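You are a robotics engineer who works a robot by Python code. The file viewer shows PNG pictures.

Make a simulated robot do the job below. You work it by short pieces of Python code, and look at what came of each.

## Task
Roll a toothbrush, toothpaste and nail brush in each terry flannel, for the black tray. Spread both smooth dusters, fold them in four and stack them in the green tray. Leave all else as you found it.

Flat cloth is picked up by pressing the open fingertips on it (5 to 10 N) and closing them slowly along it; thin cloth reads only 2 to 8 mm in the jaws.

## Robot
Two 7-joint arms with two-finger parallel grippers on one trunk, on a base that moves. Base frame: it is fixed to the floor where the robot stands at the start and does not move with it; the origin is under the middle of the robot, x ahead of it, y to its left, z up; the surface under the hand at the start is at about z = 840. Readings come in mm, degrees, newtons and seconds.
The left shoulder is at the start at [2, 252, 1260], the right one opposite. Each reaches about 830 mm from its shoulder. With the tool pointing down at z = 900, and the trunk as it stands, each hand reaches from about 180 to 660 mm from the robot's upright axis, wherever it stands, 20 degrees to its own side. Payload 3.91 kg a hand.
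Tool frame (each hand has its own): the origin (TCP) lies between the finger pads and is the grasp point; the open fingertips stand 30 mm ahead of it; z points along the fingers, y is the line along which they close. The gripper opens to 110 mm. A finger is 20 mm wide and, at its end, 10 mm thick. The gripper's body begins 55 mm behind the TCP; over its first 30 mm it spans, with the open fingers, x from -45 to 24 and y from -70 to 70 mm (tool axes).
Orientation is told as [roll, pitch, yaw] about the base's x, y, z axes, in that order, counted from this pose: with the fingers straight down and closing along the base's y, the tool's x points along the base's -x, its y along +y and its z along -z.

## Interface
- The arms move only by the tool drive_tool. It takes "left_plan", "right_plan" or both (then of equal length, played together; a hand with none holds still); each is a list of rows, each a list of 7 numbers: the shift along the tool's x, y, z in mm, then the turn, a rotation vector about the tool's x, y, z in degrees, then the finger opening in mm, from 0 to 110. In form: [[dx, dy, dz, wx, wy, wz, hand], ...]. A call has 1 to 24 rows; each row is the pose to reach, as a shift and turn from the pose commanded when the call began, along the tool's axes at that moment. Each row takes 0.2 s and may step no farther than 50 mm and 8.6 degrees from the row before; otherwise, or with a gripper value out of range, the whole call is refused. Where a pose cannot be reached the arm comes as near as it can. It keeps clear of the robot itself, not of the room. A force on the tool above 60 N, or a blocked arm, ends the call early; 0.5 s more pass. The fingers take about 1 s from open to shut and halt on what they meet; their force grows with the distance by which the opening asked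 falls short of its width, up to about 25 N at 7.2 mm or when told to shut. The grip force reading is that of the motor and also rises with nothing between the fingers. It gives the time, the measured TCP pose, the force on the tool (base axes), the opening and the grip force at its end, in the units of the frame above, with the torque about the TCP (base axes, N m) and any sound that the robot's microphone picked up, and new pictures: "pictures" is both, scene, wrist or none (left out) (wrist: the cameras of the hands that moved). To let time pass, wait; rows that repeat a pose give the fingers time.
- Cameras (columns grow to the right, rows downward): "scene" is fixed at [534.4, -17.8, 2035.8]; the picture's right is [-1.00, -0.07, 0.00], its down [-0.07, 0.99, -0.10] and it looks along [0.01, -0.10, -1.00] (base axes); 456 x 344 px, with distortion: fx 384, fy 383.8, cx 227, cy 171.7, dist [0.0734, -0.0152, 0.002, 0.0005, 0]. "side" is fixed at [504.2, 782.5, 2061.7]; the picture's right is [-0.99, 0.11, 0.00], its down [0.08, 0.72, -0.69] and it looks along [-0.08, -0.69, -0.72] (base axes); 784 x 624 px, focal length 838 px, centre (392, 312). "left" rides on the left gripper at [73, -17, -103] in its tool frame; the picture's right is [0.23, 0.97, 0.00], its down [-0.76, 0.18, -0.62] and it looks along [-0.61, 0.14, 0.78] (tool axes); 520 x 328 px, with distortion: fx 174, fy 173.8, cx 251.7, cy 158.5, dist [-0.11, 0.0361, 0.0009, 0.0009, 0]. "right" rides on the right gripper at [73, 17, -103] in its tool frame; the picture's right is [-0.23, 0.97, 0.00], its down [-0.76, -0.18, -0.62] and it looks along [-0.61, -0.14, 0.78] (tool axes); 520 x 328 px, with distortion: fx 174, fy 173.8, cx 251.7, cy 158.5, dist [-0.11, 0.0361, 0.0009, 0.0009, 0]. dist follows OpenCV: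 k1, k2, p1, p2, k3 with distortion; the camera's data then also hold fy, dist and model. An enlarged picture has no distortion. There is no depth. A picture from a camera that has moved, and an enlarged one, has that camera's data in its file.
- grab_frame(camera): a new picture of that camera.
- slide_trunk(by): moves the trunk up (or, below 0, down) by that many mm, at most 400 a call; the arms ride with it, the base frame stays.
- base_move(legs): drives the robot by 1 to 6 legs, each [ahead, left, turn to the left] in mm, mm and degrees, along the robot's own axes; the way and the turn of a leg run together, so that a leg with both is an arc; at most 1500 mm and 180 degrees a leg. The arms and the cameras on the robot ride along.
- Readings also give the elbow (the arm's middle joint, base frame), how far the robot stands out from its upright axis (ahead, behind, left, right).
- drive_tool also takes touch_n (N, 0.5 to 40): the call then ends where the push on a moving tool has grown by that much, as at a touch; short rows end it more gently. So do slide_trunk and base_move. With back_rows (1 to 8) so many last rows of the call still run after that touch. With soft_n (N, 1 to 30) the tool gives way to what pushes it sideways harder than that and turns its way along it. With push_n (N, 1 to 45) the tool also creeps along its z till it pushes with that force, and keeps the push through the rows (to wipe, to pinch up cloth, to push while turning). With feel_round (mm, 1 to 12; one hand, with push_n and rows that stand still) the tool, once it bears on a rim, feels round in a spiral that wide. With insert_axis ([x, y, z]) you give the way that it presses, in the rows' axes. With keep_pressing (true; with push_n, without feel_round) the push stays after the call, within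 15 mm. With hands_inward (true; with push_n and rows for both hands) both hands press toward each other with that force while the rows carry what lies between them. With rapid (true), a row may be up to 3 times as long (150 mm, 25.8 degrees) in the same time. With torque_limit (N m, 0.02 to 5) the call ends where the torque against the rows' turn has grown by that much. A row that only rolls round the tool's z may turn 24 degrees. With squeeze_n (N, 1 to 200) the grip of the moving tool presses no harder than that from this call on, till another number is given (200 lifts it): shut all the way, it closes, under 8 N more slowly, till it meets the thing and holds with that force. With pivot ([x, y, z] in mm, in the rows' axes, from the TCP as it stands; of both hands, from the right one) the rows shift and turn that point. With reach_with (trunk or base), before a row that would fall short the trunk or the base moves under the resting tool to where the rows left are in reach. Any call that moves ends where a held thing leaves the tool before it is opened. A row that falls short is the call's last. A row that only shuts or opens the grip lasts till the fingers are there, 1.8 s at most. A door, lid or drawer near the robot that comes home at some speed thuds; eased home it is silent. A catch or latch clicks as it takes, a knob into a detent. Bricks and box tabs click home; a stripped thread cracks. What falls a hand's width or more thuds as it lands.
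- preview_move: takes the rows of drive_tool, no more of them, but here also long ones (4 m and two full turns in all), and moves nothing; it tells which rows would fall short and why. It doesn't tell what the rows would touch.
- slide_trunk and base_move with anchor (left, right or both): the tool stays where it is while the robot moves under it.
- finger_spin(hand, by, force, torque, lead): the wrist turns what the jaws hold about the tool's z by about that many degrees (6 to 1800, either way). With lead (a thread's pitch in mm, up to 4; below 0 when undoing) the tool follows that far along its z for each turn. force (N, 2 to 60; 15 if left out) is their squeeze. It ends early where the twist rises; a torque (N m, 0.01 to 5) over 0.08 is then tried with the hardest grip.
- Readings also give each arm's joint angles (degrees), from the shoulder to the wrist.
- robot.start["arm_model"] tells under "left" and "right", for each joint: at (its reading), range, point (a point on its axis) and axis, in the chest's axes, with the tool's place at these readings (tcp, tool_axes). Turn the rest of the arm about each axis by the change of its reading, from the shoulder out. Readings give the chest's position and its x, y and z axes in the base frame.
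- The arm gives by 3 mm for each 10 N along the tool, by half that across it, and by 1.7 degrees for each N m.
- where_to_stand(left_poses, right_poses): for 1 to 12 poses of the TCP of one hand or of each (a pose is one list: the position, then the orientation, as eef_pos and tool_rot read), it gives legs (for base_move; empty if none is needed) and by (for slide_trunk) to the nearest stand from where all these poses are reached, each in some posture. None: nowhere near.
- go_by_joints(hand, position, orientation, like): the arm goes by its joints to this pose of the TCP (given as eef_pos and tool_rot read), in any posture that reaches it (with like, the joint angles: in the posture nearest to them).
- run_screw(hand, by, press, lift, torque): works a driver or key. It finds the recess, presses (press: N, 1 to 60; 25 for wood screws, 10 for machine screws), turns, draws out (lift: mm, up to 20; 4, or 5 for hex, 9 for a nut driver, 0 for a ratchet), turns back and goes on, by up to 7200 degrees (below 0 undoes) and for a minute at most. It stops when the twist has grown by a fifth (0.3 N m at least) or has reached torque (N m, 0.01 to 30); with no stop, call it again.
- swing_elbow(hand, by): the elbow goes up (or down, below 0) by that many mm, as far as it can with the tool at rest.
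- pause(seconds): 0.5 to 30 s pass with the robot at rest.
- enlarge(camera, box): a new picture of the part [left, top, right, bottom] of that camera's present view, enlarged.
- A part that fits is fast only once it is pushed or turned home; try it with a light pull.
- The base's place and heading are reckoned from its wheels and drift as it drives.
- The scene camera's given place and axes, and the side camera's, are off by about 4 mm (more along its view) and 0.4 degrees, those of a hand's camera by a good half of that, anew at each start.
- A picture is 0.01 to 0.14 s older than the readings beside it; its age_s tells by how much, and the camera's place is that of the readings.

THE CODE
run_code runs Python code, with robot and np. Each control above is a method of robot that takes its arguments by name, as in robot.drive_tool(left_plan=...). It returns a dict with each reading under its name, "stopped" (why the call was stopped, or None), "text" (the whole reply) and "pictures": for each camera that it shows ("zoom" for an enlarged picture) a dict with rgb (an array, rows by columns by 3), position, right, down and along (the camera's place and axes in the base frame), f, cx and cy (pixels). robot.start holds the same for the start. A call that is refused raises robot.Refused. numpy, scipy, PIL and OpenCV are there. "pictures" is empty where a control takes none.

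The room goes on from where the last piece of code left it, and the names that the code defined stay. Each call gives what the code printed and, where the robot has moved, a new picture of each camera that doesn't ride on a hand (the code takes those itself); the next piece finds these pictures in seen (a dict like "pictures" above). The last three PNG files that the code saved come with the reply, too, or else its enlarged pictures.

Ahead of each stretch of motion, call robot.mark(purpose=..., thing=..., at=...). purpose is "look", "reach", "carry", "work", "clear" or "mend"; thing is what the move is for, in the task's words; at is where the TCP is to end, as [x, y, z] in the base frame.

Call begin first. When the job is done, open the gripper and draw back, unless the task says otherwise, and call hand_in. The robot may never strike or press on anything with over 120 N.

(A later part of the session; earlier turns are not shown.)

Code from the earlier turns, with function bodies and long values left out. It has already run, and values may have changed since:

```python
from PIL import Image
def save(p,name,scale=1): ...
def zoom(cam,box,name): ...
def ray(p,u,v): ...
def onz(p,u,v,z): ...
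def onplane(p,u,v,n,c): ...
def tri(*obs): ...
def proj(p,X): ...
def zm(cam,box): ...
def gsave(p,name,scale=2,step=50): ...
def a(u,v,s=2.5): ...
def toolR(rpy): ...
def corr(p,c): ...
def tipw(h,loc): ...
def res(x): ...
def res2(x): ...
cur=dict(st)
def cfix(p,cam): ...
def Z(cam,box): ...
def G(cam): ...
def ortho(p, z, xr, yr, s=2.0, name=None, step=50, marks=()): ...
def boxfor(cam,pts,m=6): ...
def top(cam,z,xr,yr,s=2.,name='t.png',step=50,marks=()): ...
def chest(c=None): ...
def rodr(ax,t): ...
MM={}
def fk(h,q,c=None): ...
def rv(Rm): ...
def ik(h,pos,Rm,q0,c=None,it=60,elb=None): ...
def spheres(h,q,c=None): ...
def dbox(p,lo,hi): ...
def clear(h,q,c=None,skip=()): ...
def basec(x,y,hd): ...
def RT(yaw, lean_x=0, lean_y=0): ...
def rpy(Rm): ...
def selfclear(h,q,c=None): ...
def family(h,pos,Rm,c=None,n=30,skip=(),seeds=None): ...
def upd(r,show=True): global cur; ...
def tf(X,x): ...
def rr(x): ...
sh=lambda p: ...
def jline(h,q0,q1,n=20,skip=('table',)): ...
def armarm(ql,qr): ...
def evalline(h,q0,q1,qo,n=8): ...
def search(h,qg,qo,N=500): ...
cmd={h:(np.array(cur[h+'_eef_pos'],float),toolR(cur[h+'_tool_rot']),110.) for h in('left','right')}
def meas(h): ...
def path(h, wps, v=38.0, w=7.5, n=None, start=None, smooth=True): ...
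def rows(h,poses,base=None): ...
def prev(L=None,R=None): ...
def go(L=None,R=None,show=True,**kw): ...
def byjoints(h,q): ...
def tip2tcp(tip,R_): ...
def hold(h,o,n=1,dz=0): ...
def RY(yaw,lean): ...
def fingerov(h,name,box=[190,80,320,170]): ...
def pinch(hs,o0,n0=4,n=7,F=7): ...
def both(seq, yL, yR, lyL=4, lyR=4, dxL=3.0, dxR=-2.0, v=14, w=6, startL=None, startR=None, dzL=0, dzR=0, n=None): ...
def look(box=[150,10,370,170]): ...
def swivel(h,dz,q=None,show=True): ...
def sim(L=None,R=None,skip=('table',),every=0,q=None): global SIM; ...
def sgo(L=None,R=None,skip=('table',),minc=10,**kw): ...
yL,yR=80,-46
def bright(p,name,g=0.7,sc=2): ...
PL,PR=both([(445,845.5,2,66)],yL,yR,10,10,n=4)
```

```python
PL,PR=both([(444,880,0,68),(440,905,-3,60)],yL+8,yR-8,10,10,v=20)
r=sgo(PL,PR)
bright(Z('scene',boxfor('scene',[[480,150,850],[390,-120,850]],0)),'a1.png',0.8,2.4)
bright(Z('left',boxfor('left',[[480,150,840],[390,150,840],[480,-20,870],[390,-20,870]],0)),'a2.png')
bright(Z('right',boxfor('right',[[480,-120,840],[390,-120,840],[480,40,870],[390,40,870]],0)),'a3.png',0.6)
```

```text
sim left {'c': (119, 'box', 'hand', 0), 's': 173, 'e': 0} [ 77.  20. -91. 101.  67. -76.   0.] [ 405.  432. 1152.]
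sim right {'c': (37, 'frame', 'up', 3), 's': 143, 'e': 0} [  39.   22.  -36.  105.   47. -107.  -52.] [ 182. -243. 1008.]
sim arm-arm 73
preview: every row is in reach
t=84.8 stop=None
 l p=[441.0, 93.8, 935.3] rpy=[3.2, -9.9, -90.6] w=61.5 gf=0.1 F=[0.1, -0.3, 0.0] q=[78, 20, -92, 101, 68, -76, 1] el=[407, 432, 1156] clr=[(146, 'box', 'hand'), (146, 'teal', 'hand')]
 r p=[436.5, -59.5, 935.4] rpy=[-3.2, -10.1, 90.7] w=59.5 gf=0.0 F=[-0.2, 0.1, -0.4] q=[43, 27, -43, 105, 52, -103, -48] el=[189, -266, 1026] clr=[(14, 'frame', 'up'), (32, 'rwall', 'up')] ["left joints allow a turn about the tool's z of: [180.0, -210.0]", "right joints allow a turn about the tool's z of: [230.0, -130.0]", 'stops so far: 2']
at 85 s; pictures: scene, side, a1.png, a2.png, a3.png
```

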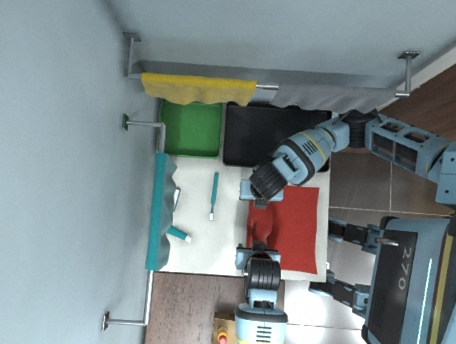

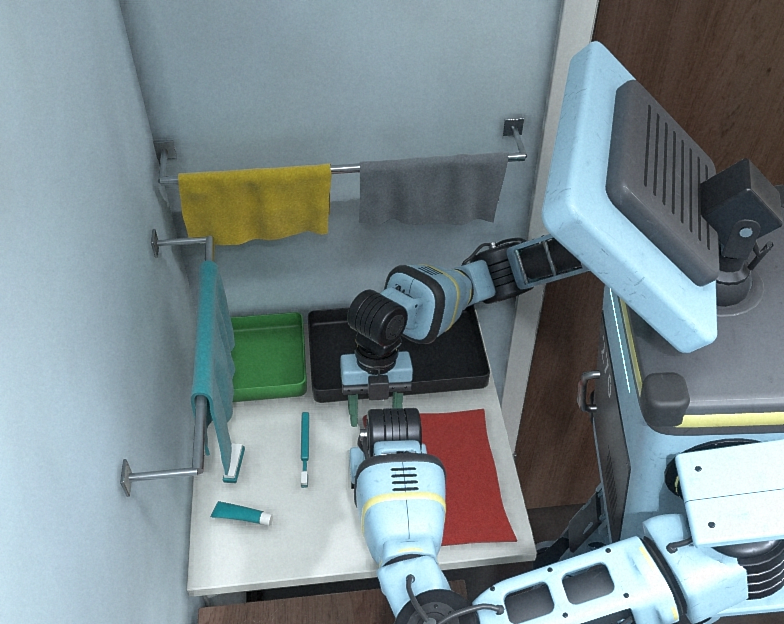

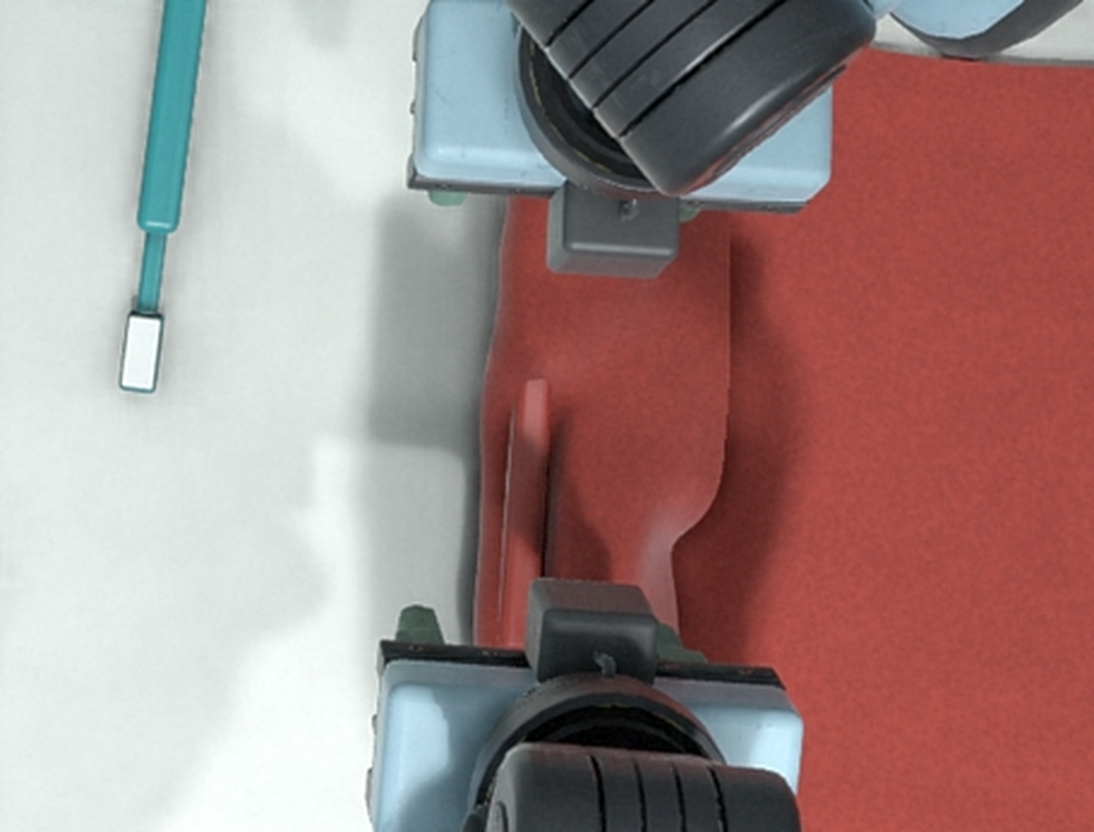

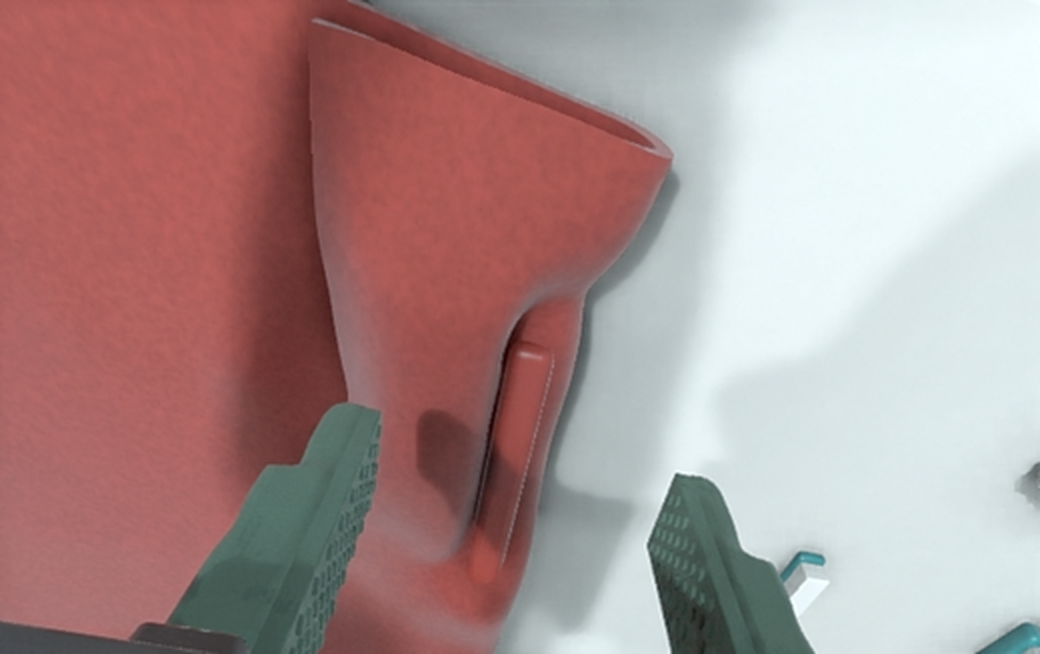

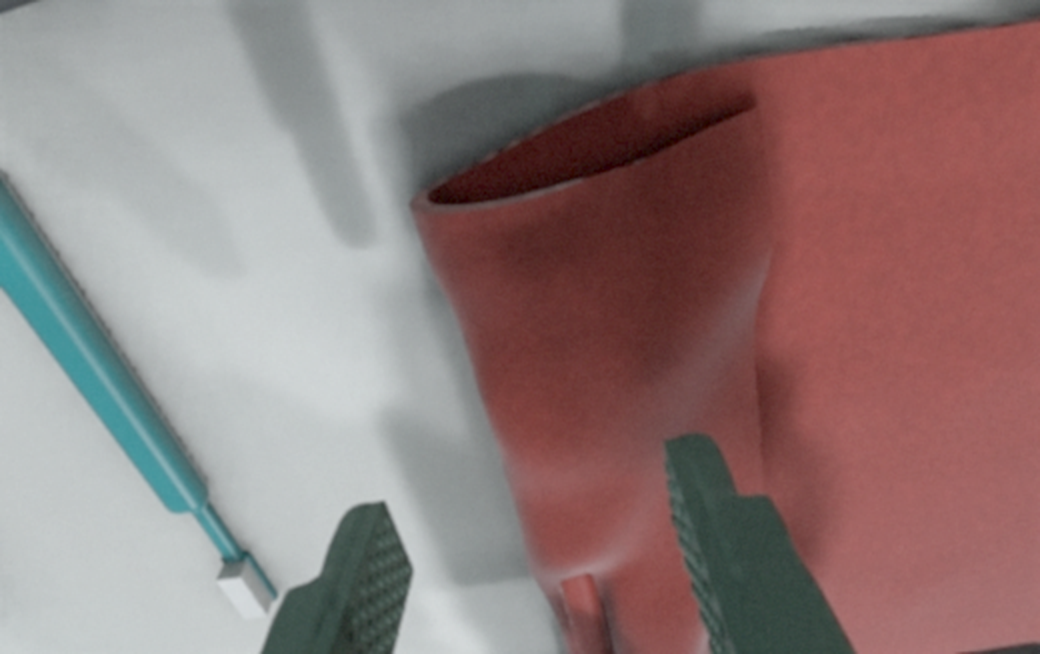

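```python
zS=Z('scene',boxfor('scene',[[480,150,850],[390,-120,850]],0))
zL=Z('left',boxfor('left',[[480,150,840],[390,150,840],[480,-20,870],[390,-20,870]],0))
zR=Z('right',boxfor('right',[[480,-120,840],[390,-120,840],[480,40,870],[390,40,870]],0))
print(tri((zS,*a(537,382,2.4)),(zL,*a(483,582,2)),(zR,*a(577,577,2))))
print(tri((zS,*a(537,382,2.4)),(zL,*a(483,582,2))),tri((zS,*a(537,382,2.4)),(zR,*a(577,577,2))))
for z in(852,857,862): print(z,onz(zL,*a(535,352,2),z).round(1),onz(zL,*a(483,582,2),z).round(1))
top('left',857,(380,490),(-30,160),6,'a1.png',step=10)
top('scene',857,(380,490),(-130,160),4,'a2.png',step=10)
```

```text
(array([442.4,   7.5, 865.3]), [2.7, 3.0, 2.4])
(array([443.3,   5.3, 861.6]), [2.0, 2.0]) (array([441. ,   5. , 869.8]), [1.0, 1.0])
852 [445.3  89.8 852. ] [446.7  -4.7 852. ]
857 [444.6  92.6 857. ] [4.46e+02 8.00e-01 8.57e+02]
862 [443.9  95.3 862. ] [445.2   6.3 862. ]
at 85 s; pictures: a1.png, a2.png
```

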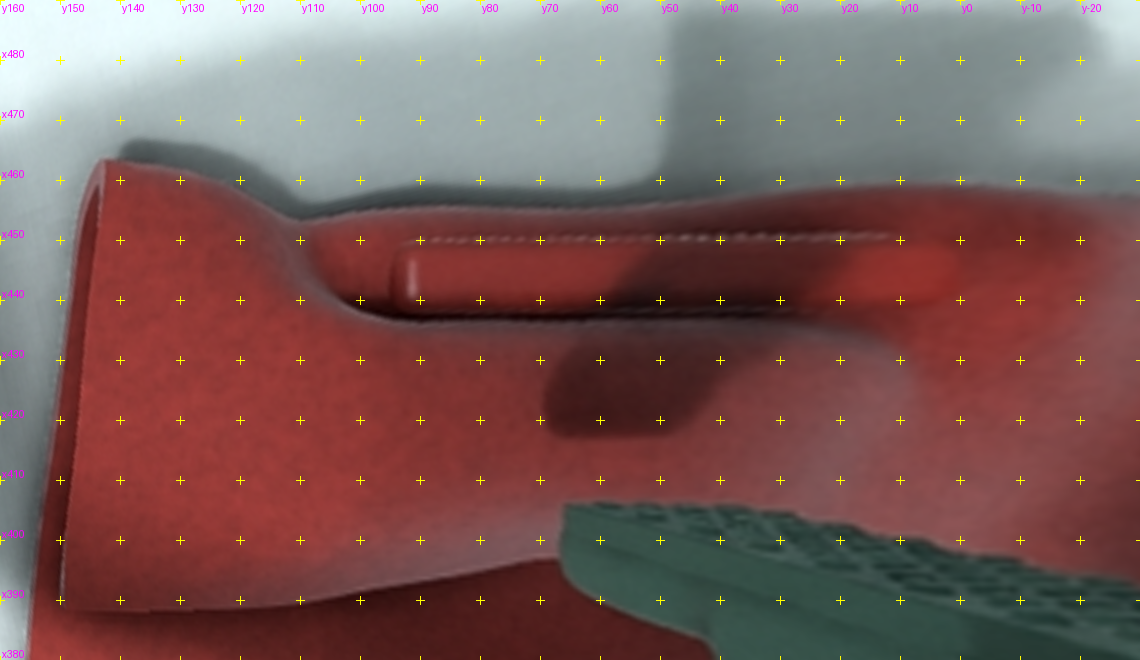

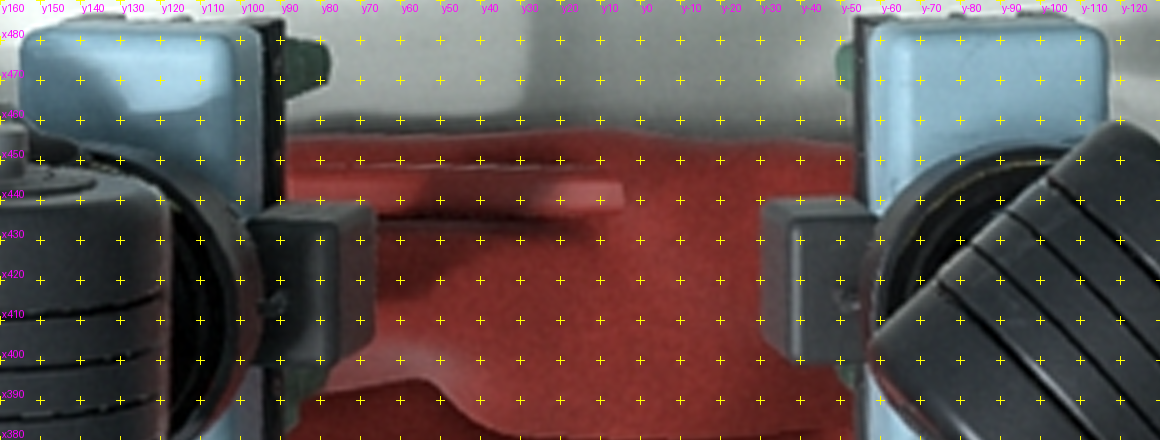

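```python
_ik=ik
def iks(h,pos,Rm,q0,c=None,it=15):
    m=MM[h]; rg=m[4].copy(); soft=rg.copy(); soft[:,0]+=9.5; soft[:,1]-=9.5
    soft[:,0]=np.minimum(soft[:,0],np.maximum(np.array(q0)-2.5,rg[:,0])); soft[:,1]=np.maximum(soft[:,1],np.minimum(np.array(q0)+2.5,rg[:,1]))
    MM[h]=m[:4]+(soft,)
    try: q,e,er=_ik(h,pos,Rm,q0,c,it=it*2)
    finally: MM[h]=m
    if e+er>1.5: q,e,er=_ik(h,pos,Rm,q0,c,it=it)
    return q,e,er
def sim(L=None,R=None,skip=('table',),every=0,q=None):
    global SIM
    q=dict(q or {h:np.array(cur[h+'_joint angles']) for h in('left','right')}); n=max(len(L or []),len(R or [])); worst={}; aa=1e9
    for k in range(n):
        for h,Pl in(('left',L),('right',R)):
            if not Pl: continue
            p,R_,_=Pl[min(k,len(Pl)-1)]; q[h],e,er=iks(h,p,R_,q[h])
            c=clear(h,q[h],skip=skip)[0]; w=worst.setdefault(h,dict(c=(1e9,),s=1e9,e=0))
            w['c']=min(w['c'],c+(k,)); w['s']=min(w['s'],selfclear(h,q[h])); w['e']=max(w['e'],round(float(e+er),1))
            if every and k%every==0: print(k,h,q[h].round(0),fk(h,q[h])[0][3].round(0),c)
        aa=min(aa,armarm(q['left'],q['right']))
    for h in worst: print('sim',h,worst[h],q[h].round(0),fk(h,q[h])[0][3].round(0))
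    print('sim arm-arm',aa); SIM=(worst,aa); return q
robot.mark(purpose='mend',thing='red toothbrush: draw it out of the fold',at=[461,80,892])
RL=RT(-90,0,0); RR=RT(90,0,-6)
PL=path('left',[(tip2tcp([461,80,872],RL),RL,24)],n=6)
PR=path('right',[(tip2tcp([440,-90,880],RR),RR,10),(tip2tcp([440,-94,858],RR),RR,0)],n=6)
r=sgo(PL,PR,minc=8)
top('left',860,(380,490),(-30,160),6,'a1.png',step=10)
bright(Z('right',[150,40,350,185]),'a3.png',0.6)
```

```text
sim left {'c': (116, 'teal', 'wrist', 5), 's': 160, 'e': 0.2} [ 78.  11. -94.  85.  72. -81.  -5.] [ 407.  378. 1150.]
sim right {'c': (5, 'frame', 'up', 4), 's': 171, 'e': 0.2} [  42.   29.  -45.   98.   50. -100.  -54.] [ 180. -275. 1026.]
sim arm-arm 63
Traceback (most recent call last):
  File "code48", line 28, in <module>
    r=sgo(PL,PR,minc=8)
  File "code39", line 31, in sgo
    if any(w['c'][0]<minc or w['s']<0 or w['e']>3 for w in worst.values()): raise RuntimeError('gate: not moved')
                                                                            ^^^^^^^^^^^^^^^^^^^^^^^^^^^^^^^^^^^^^
RuntimeError: gate: not moved
at 85 s; pictures: none, as the robot has not moved
```

```python
def bestpose(h,pos,R_,c=None,skip=('table',),q0=None):
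    m=MM[h]; soft=m[4].copy(); soft[:,0]+=9.5; soft[:,1]-=9.5; MM[h]=m[:4]+(soft,); out=[]
    try:
        seeds=[[30,15,-30,100,30,-100,None],[50,20,-50,80,45,-90,None],[75,15,-90,90,60,-75,None],[10,20,-30,120,10,-85,None]]
        for s in seeds:
            for j7 in(-70,50):
                q,e,er=_ik(h,np.array(pos,float),R_,s[:6]+[j7],c,it=40)
                if e+er<1.5: out.append((min(clear(h,q,c,skip)[0][0],selfclear(h,q,c)),clear(h,q,c,skip)[0],selfclear(h,q,c),q.round(0),fk(h,q,c)[0][3].round(0))); break
    finally: MM[h]=m
    return max(out,key=lambda o:o[0]) if out else None
KP=[('right','near0',[262,-70,873],RT(90,0,-4)),('right','near15',[262,-70,873],RT(90,0,-15)),('right','mid',[380,-70,920],RT(90,0,-10)),('right','mid0',[440,-94,880],RT(90,0,-6)),
('right','far',[520,-70,880],RT(90,5,-6)),('left','near',[262,115,873],RT(-90,0,4)),('left','far',[520,115,880],RT(-90,5,4)),
('right','tray',[380,-285,885],RT(0,0,15)),('right','trayB',[380,-215,885],RT(0,0,0)),('right','green',[640,-260,885],RT(0,-35,0)),('right','tb',[558,-70,873],RT(88,-10,0)),('left','nail',[668,-32,872],RY(-10,-35))]
for b in[(48.5,142.3,-9.1),(0,170,-10),(10,210,-15),(25,200,-22)]:
    c=basec(*b); print(b)
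    for h,n,p,R_ in KP:
        o=bestpose(h,p,R_,c,skip=('table','teal') if n not in('tray','trayB','green') else('table','trays','teal'))
        print('  ',h,n,o[1:] if o else None)
```

```text
(48.5, 142.3, -9.1)
   right near0 ((-30, 'frame', 'up'), 107, array([  21.,   39.,  -47.,  131.,   41., -103.,  -37.]), array([  63., -311., 1001.]))
   right near15 ((-11, 'rwall', 'up'), 119, array([ 12.,  39., -35., 130.,  47., -96., -46.]), array([  27., -309.,  995.]))
   right mid ((-27, 'frame', 'up'), 186, array([ 42.,  35., -49., 113.,  58., -99., -41.]), array([ 159., -307., 1039.]))
   right mid0 ((10, 'frame', 'up'), 171, array([ 42.,  27., -45.,  96.,  49., -99., -54.]), array([ 178., -270., 1023.]))
   right far ((34, 'grey', 'up'), 147, array([ 55.,  14., -47.,  69.,  49., -99., -63.]), array([ 252., -208., 1054.]))
   left near ((92, 'box', 'up'), 81, array([ 52.,  18., -88., 120.,  46., -96.,  17.]), array([ 329.,  428., 1032.]))
   left far ((107, 'box', 'hand'), 158, array([ 68.,  14., -79.,  72.,  69., -84., -25.]), array([ 386.,  395., 1108.]))
   right tray ((-75, 'frame', 'up'), 231, array([  32.,   47.,  -37.,  105.,   39., -103.,   25.]), array([  95., -355., 1053.]))
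   right trayB ((-48, 'frame', 'up'), 210, array([  29.,   40.,  -30.,  107.,   47., -103.,   26.]), array([  97., -328., 1026.]))
   right green ((28, 'rwall', 'wrist'), 120, array([ 46.,   5.,   4.,  59.,  11., -65., -17.]), array([ 234., -177., 1024.]))
   right tb ((77, 'trays', 'hand'), 111, array([ 46.,   6., -33.,  71.,  22., -93., -68.]), array([ 233., -163., 1020.]))
   left nail None
(0, 170, -10)
   right near0 ((3, 'frame', 'up'), 146, array([  27.,   39.,  -46.,  122.,   46., -101.,  -44.]), array([  36., -287., 1012.]))
   right near15 ((17, 'rwall', 'up'), 155, array([ 19.,  38., -34., 121.,  52., -96., -52.]), array([   6., -281.,  999.]))
   right mid ((26, 'frame', 'up'), 177, array([  43.,   29.,  -41.,  102.,   54., -103.,  -53.]), array([ 122., -254., 1029.]))
   right mid0 ((56, 'frame', 'up'), 162, array([ 47.,  23., -42.,  82.,  47., -98., -64.]), array([ 154., -224., 1034.]))
   right far ((77, 'grey', 'up'), 137, array([ 61.,   6., -40.,  47.,  42., -95., -76.]), array([ 233., -144., 1085.]))
   left near ((119, 'box', 'up'), 119, array([ 56.,  16., -85., 111.,  49., -93.,  11.]), array([ 299.,  434., 1045.]))
   left far ((107, 'box', 'hand'), 112, array([ 60.,  -2., -47.,  51.,  41., -94., -43.]), array([ 310.,  338., 1076.]))
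   right tray ((18, 'grey', 'wrist'), 45, array([  35.,  -11.,   27.,   91.,  -35., -101.,  -42.]), array([142., -58., 984.]))
   right trayB ((-4, 'frame', 'up'), 196, array([  36.,   35.,  -30.,   94.,   44., -103.,   17.]), array([  83., -284., 1029.]))
   right green ((7, 'grey', 'fore'), 158, array([ 68.,   7.,   3.,  18.,  14., -46., -24.]), array([ 248., -171., 1127.]))
   right tb ((77, 'trays', 'hand'), 122, array([ 56.,   3., -32.,  51.,  23., -85., -75.]), array([ 221., -125., 1062.]))
   left nail None
(10, 210, -15)
   right near0 ((40, 'rwall', 'up'), 163, array([ 29.,  40., -45., 119.,  48., -99., -51.]), array([  10., -258., 1021.]))
   right near15 ((51, 'rwall', 'up'), 174, array([ 22.,  39., -34., 117.,  55., -96., -59.]), array([ -14., -247., 1007.]))
   right mid ((55, 'grey', 'fore'), 179, array([  45.,   29.,  -42.,   98.,   56., -102.,  -60.]), array([ 105., -223., 1036.]))
   right mid0 ((67, 'trays', 'hand'), 157, array([ 49.,  20., -41.,  77.,  46., -98., -72.]), array([ 142., -186., 1038.]))
   right far ((81, 'trays', 'hand'), 134, array([ 65.,   3., -41.,  38.,  41., -92., -83.]), array([ 230., -107., 1103.]))
   left near ((101, 'box', 'up'), 118, array([ 55.,  12., -85., 108.,  48., -94.,  16.]), array([ 325.,  429., 1040.]))
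   left far ((107, 'box', 'hand'), 112, array([ 58.,  -1., -46.,  55.,  40., -95., -38.]), array([ 331.,  358., 1067.]))
   right tray ((18, 'grey', 'wrist'), 187, array([  39.,   32.,  -26.,   84.,   25., -102.,    1.]), array([  74., -237., 1029.]))
   right trayB ((21, 'grey', 'wrist'), 188, array([  40.,   32.,  -29.,   87.,   42., -103.,    8.]), array([  75., -238., 1030.]))
   right green None
   right tb ((77, 'trays', 'hand'), 122, array([ 59.,   1., -33.,  45.,  25., -82., -81.]), array([ 218.,  -95., 1078.]))
   left nail None
(25, 200, -22)
   right near0 ((55, 'rwall', 'up'), 151, array([  33.,   34.,  -50.,  116.,   46., -102.,  -54.]), array([   3., -243., 1010.]))
   right near15 ((58, 'trays', 'hand'), 164, array([ 28.,  34., -41., 114.,  54., -97., -61.]), array([ -17., -239., 1002.]))
   right mid ((59, 'grey', 'fore'), 158, array([  48.,   21.,  -46.,   94.,   54., -103.,  -62.]), array([ 101., -212., 1034.]))
   right mid0 ((67, 'trays', 'hand'), 140, array([ 52.,  13., -46.,  73.,  45., -97., -73.]), array([ 139., -179., 1044.]))
   right far ((81, 'trays', 'hand'), 115, array([ 70.,  -8., -44.,  25.,  41., -88., -88.]), array([ 234.,  -85., 1131.]))
   left near ((80, 'box', 'up'), 102, array([ 52.,  19., -84., 116.,  46., -95.,  23.]), array([ 365.,  418., 1034.]))
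   left far ((107, 'box', 'hand'), 175, array([ 68.,  21., -76.,  73.,  69., -83., -19.]), array([ 417.,  410., 1110.]))
   right tray ((18, 'grey', 'wrist'), 155, array([  42.,   21.,  -26.,   80.,   17., -103.,   -5.]), array([  77., -211., 1017.]))
   right trayB ((21, 'grey', 'wrist'), 169, array([  44.,   25.,  -35.,   83.,   40., -103.,    6.]), array([  75., -229., 1031.]))
   right green None
   right tb ((77, 'trays', 'hand'), 108, array([ 63.,  -8., -37.,  35.,  25., -78., -83.]), array([ 219.,  -83., 1099.]))
   left nail None
at 85 s; pictures: none, as the robot has not moved
```

```python
bright(Z('scene',[270,170,456,344]),'a1.png',0.7,2.4)
bright(Z('side',[400,470,700,624]),'a2.png',0.6,1.5)
bright(G('left'),'a3.png',0.7,2)
print(cur['stands out'],cur['robot x, y, heading'])
for ly in(15,25,35):
    print(ly,bestpose('right',[262,-70,873],RT(90,0,-ly),None,skip=('table','teal')))
```

```text
[470.0, 280.0, 390.0, 460.0] [48.3, 142.8, -9.1]
15 (-12, (-12, 'rwall', 'up'), 119, array([ 11.,  40., -35., 131.,  47., -95., -46.]), array([  27., -310.,  996.]))
25 (39, (39, 'trays', 'hand'), 109, array([  -0.,   27.,  -16.,  129.,   49., -101.,  -62.]), array([ -19., -246.,  959.]))
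35 (18, (18, 'trays', 'hand'), 118, array([ -4.,  24.,  -8., 125.,  57., -99., -69.]), array([ -33., -229.,  954.]))
at 85 s; pictures: a1.png, a2.png, a3.png
```

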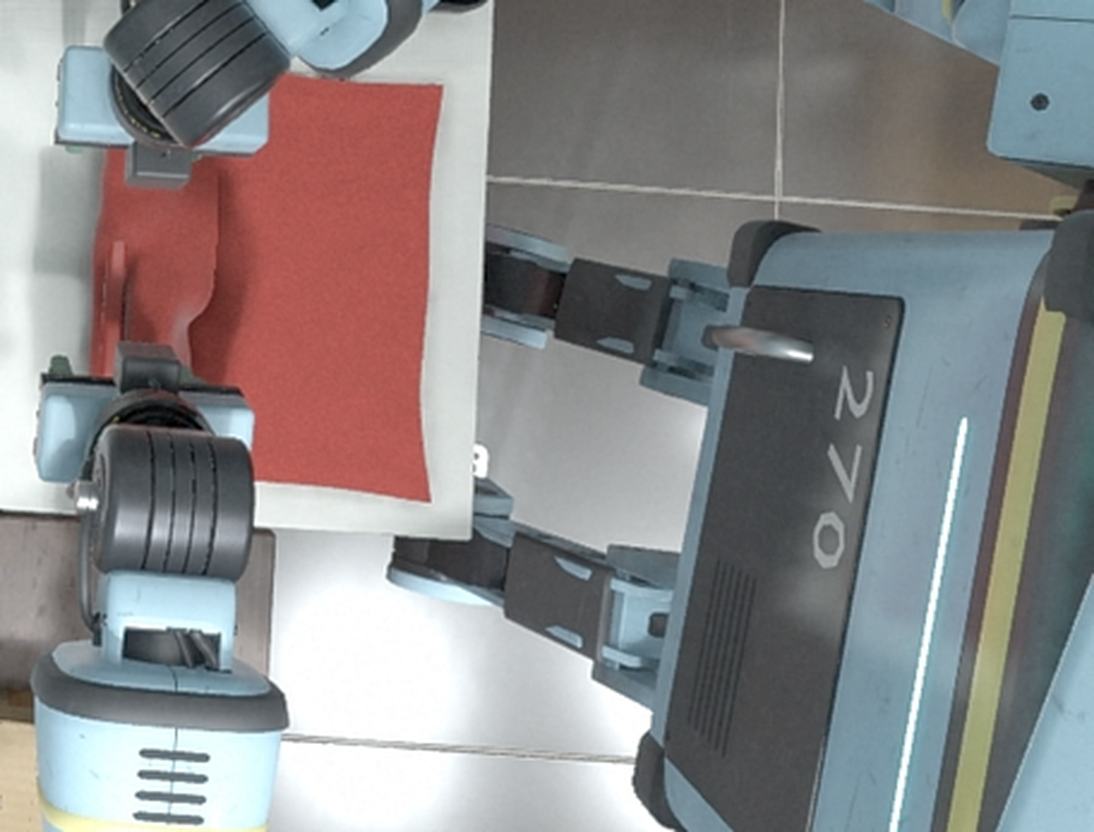

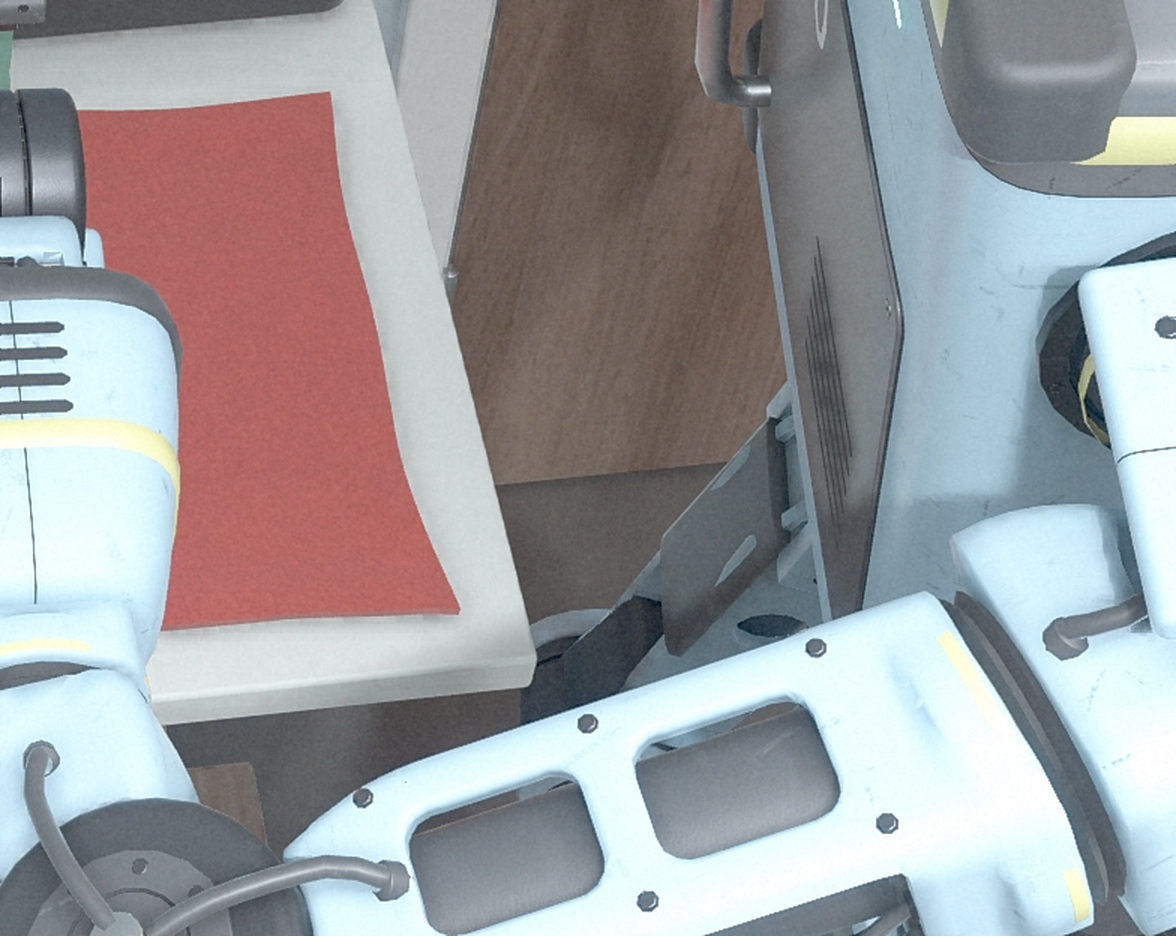

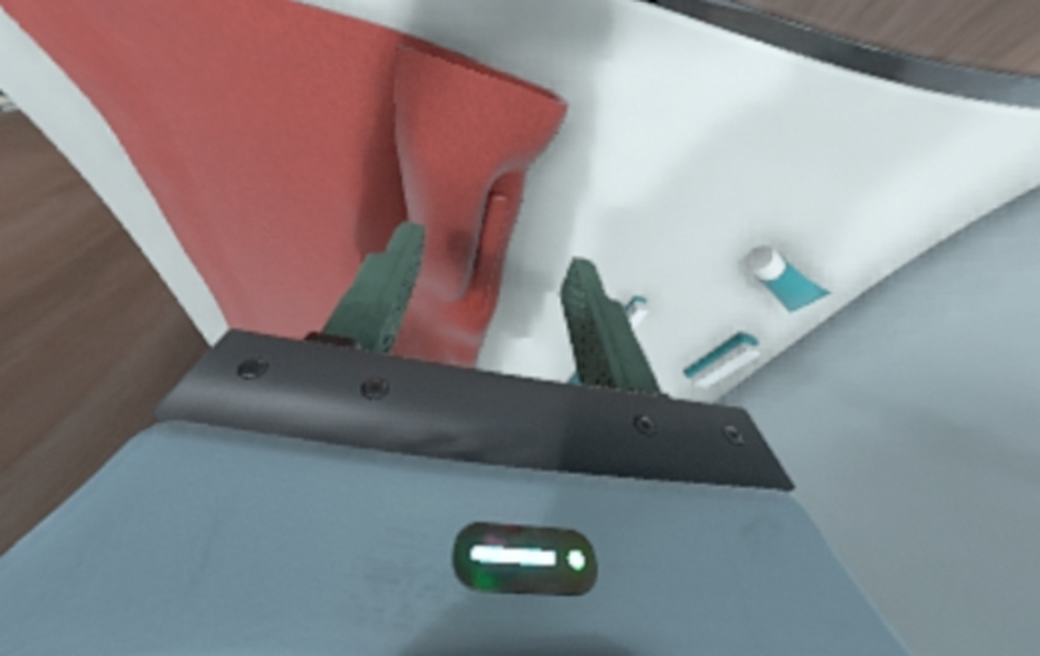

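```python
robot.mark(purpose='mend',thing='right elbow clear of the door frame',at=[368,-44,935])
r=upd(robot.base_move(legs=[[-52,53,-7]])); print(r['robot x, y, heading'])
for h in cmd: cmd[h]=meas(h)+(cmd[h][2],)
top('scene',843,(200,600),(-170,190),2.5,'a1.png',step=20)
top('left',843,(200,600),(-170,190),2.5,'a2.png',step=20)
top('right',843,(200,600),(-170,190),2.5,'a3.png',step=20)
```

```text
t=86.3 stop=None
 l p=[394.0, 110.7, 935.6] rpy=[3.2, -10.2, -97.6] w=61.5 gf=0.0 F=[-0.3, -0.1, 0.6] q=[78, 21, -92, 101, 68, -75, 1] el=[401, 451, 1155] clr=[(134, 'box', 'hand'), (189, 'teal', 'wrist')]
 r p=[370.7, -40.4, 935.1] rpy=[-3.2, -10.1, 83.7] w=59.5 gf=0.0 F=[-0.1, 0.1, -0.1] q=[43, 27, -43, 105, 52, -103, -48] el=[101, -216, 1026] clr=[(65, 'frame', 'up'), (72, 'grey', 'fore')] ['stops so far: 2']
[14.3, 206.0, -15.9]
at 86 s; pictures: scene, side, a1.png, a2.png, a3.png
```

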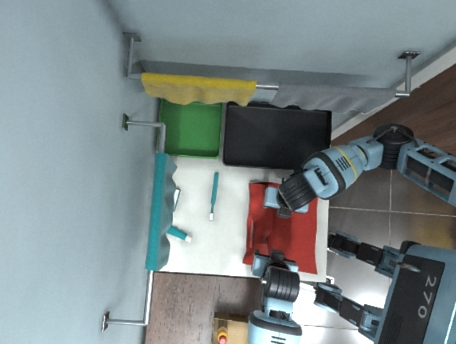

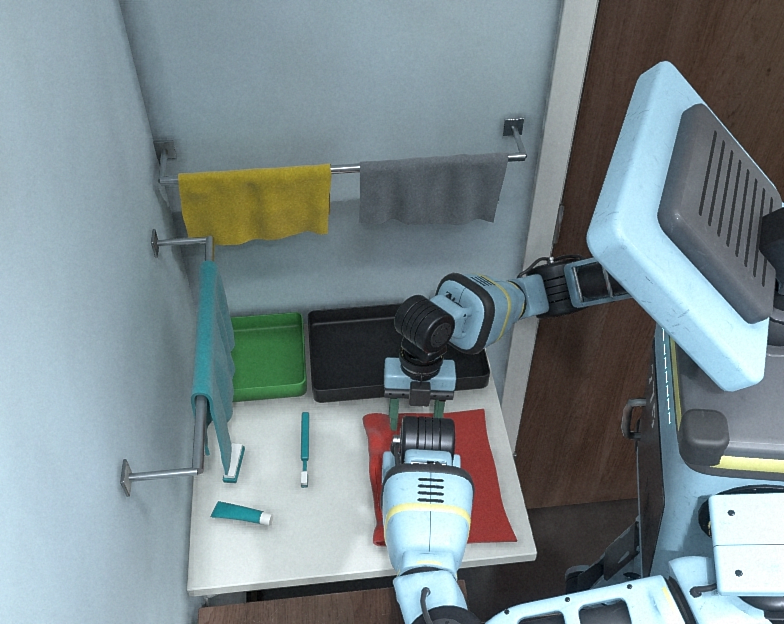

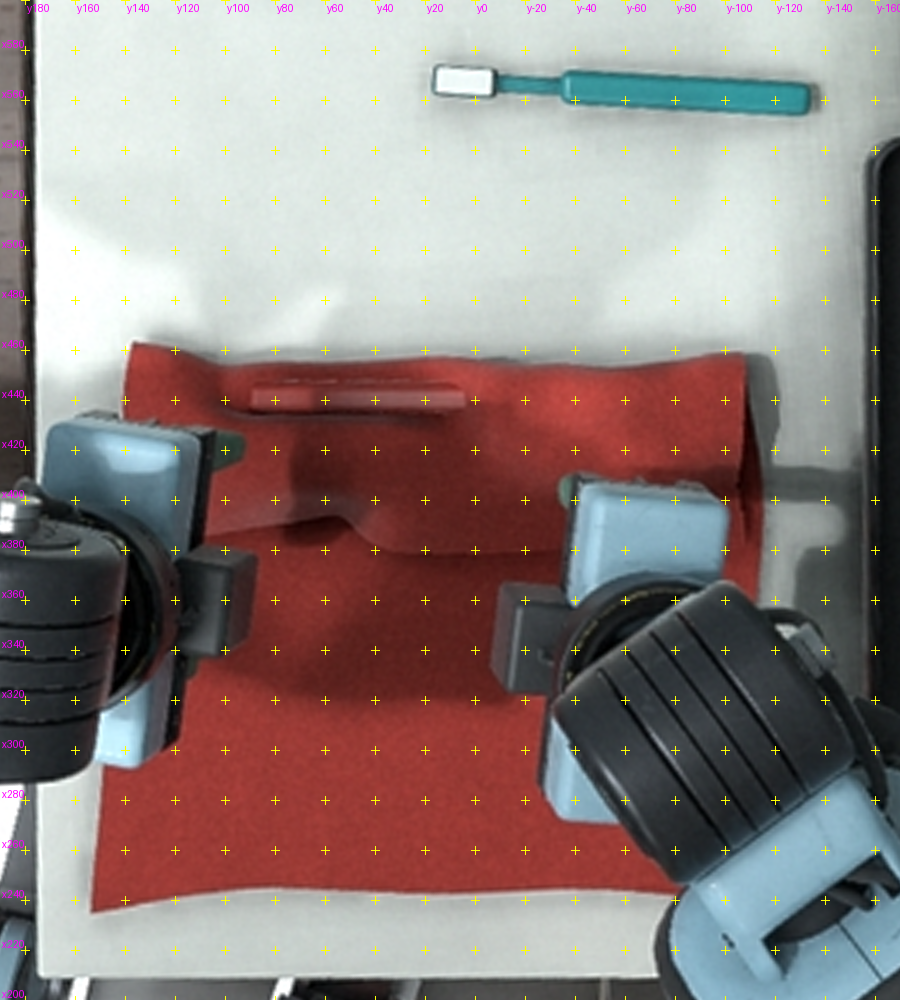

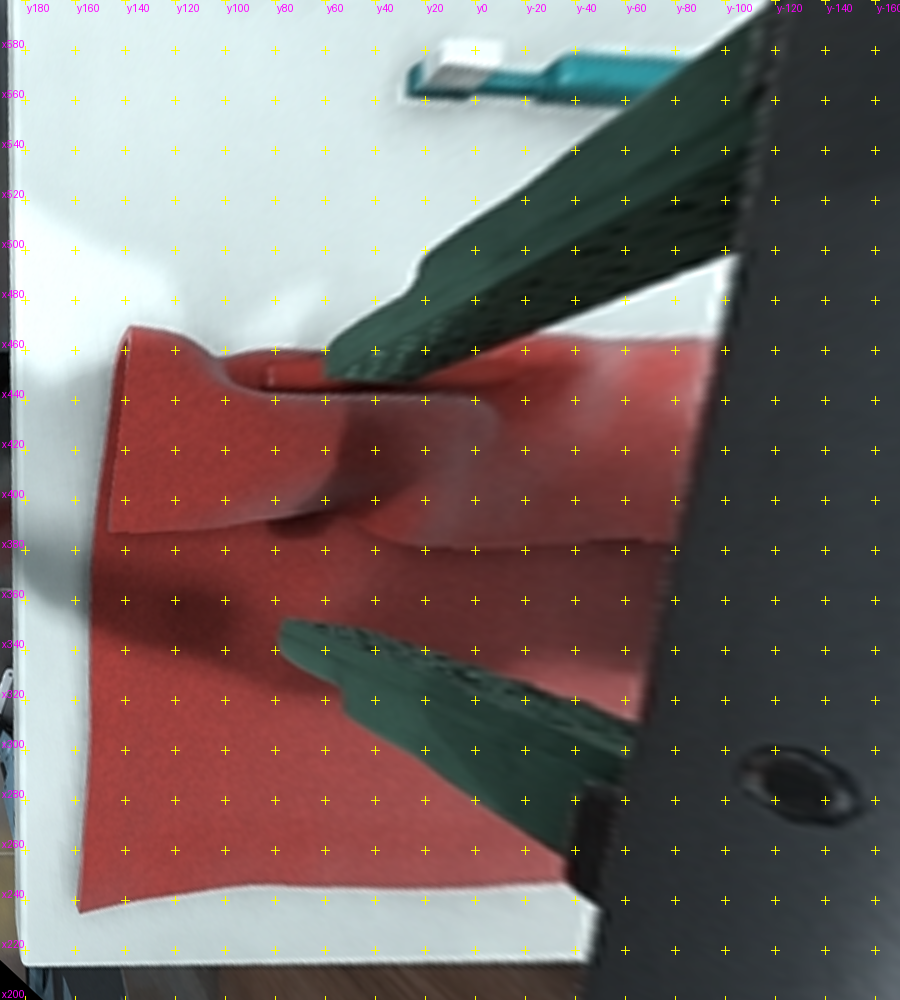

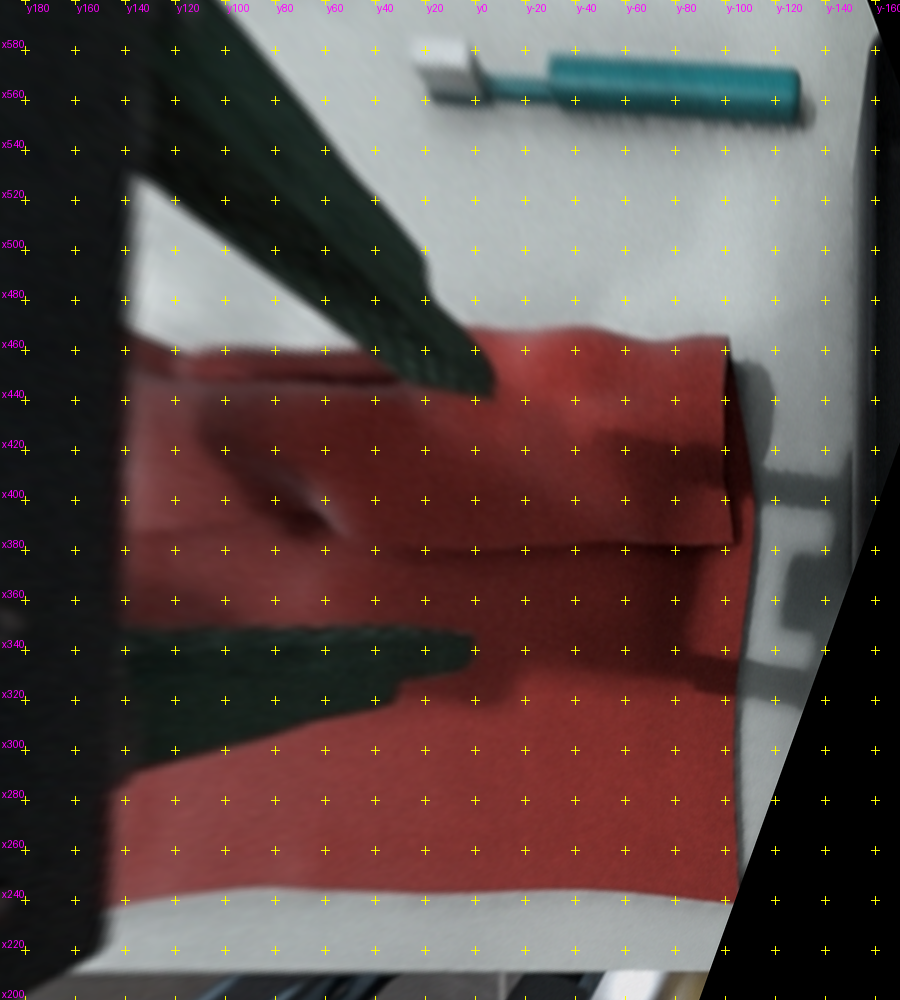

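```python
robot.mark(purpose='mend',thing='red toothbrush: draw it out of the fold',at=[461,80,892])
PL=path('left',[(tip2tcp([450,84,890],RL),RL,26),(tip2tcp([461,80,872],RL),RL,24)],n=7)
PR=path('right',[(tip2tcp([432,-88,885],RR),RR,10),(tip2tcp([436,-92,856],RR),RR,0)],n=7)
r=sgo(PL,PR,minc=8)
top('left',860,(380,490),(-30,160),6,'a1.png',step=10)
bright(Z('right',[150,40,350,185]),'a3.png',0.6)
```

```text
sim left {'c': (116, 'teal', 'wrist', 6), 's': 150, 'e': 0} [ 78.   7. -92.  71.  74. -80.  -8.] [ 391.  374. 1154.]
sim right {'c': (53, 'grey', 'fore', 4), 's': 167, 'e': 0} [ 51.  23. -47.  79.  51. -96. -69.] [ 141. -204. 1050.]
sim arm-arm 61
preview: every row is in reach
t=88.9 stop=None
 l p=[462.5, 78.1, 902.2] rpy=[-0.1, 0.1, -90.0] w=24.2 gf=0.1 F=[-0.2, -0.1, 0.1] q=[78, 7, -92, 71, 73, -80, -8] el=[390, 372, 1152] clr=[(114, 'teal', 'wrist'), (158, 'box', 'hand')]
 r p=[436.5, -95.6, 886.2] rpy=[0.0, -6.2, 90.0] w=11.0 gf=1.2 F=[-0.4, 0.0, -0.2] q=[51, 23, -47, 79, 51, -96, -69] el=[142, -205, 1050] clr=[(63, 'grey', 'fore'), (71, 'trays', 'hand')] ["left joints allow a turn about the tool's z of: [160.0, -210.0]", "right joints allow a turn about the tool's z of: [260.0, -110.0]", 'stops so far: 2']
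at 89 s; pictures: scene, side, a1.png, a3.png
```

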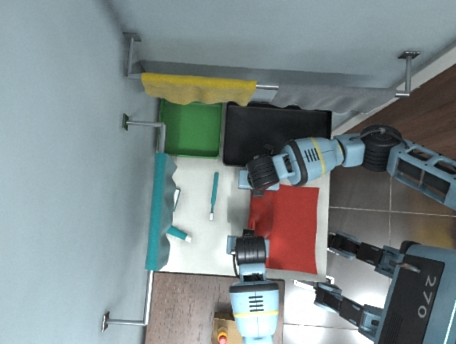

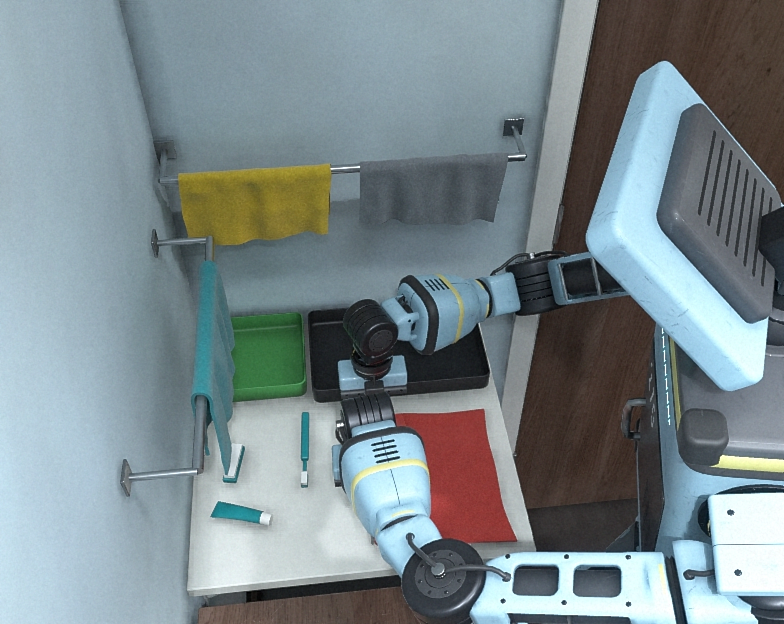

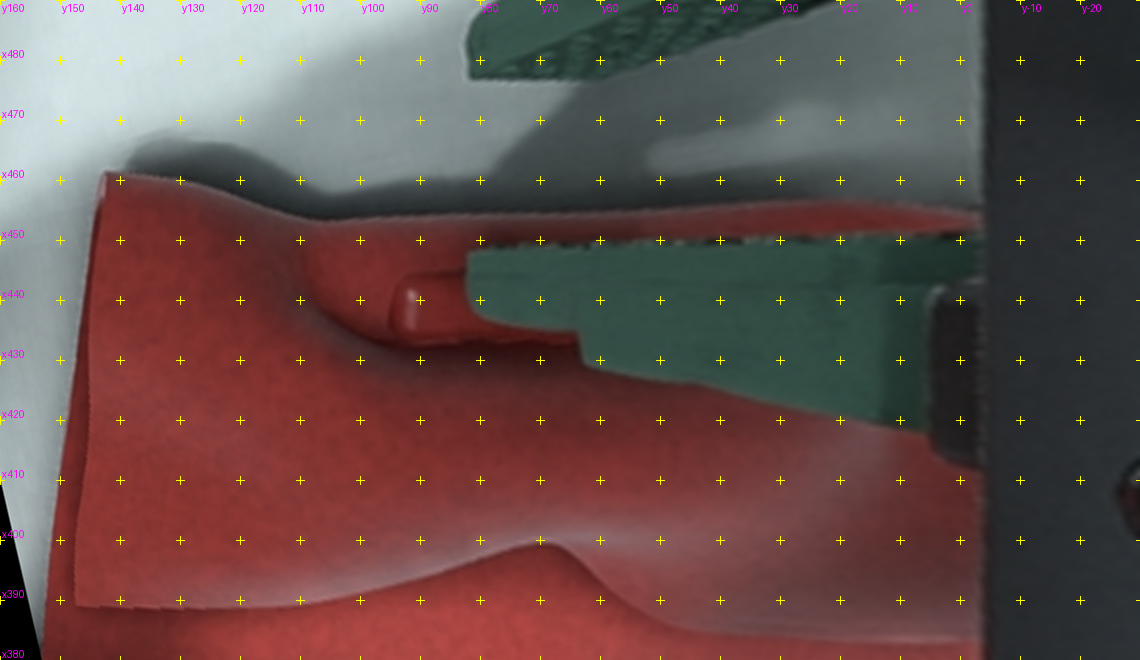

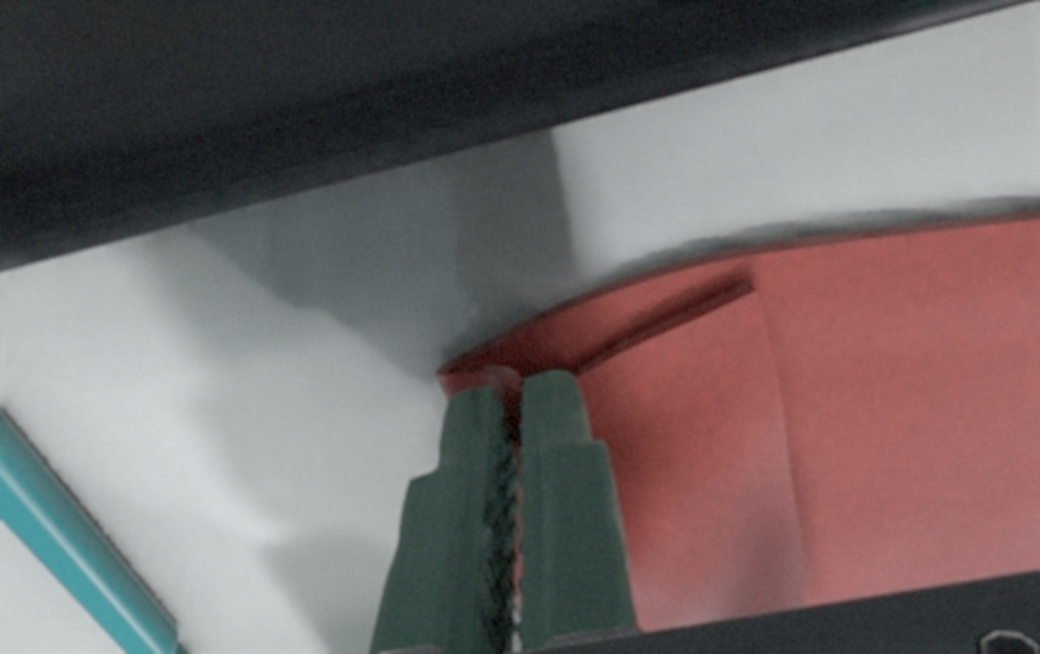

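```python
r=upd(robot.pause(seconds=0.5))
bright(Z('left',[170,40,330,165]),'a1.png',0.8)
top('scene',857,(370,490),(-130,160),4,'a2.png',step=10)
bright(Z('right',[200,80,310,160]),'a3.png',0.6)
```

```text
t=89.7 stop=None
 l p=[462.2, 78.1, 902.3] rpy=[-0.1, 0.1, -90.1] w=24.2 gf=0.0 F=[0.0, -0.2, 0.0] q=[78, 7, -92, 71, 73, -80, -8] el=[390, 372, 1152] clr=[(115, 'teal', 'wrist'), (158, 'box', 'hand')]
 r p=[436.5, -95.5, 886.4] rpy=[0.0, -6.1, 90.1] w=4.0 gf=13.8 F=[-0.6, 0.3, 0.5] q=[51, 23, -47, 79, 51, -96, -69] el=[142, -204, 1050] clr=[(62, 'grey', 'fore'), (71, 'trays', 'hand')] ['stops so far: 2']
at 90 s; pictures: scene, side, a1.png, a2.png, a3.png
```

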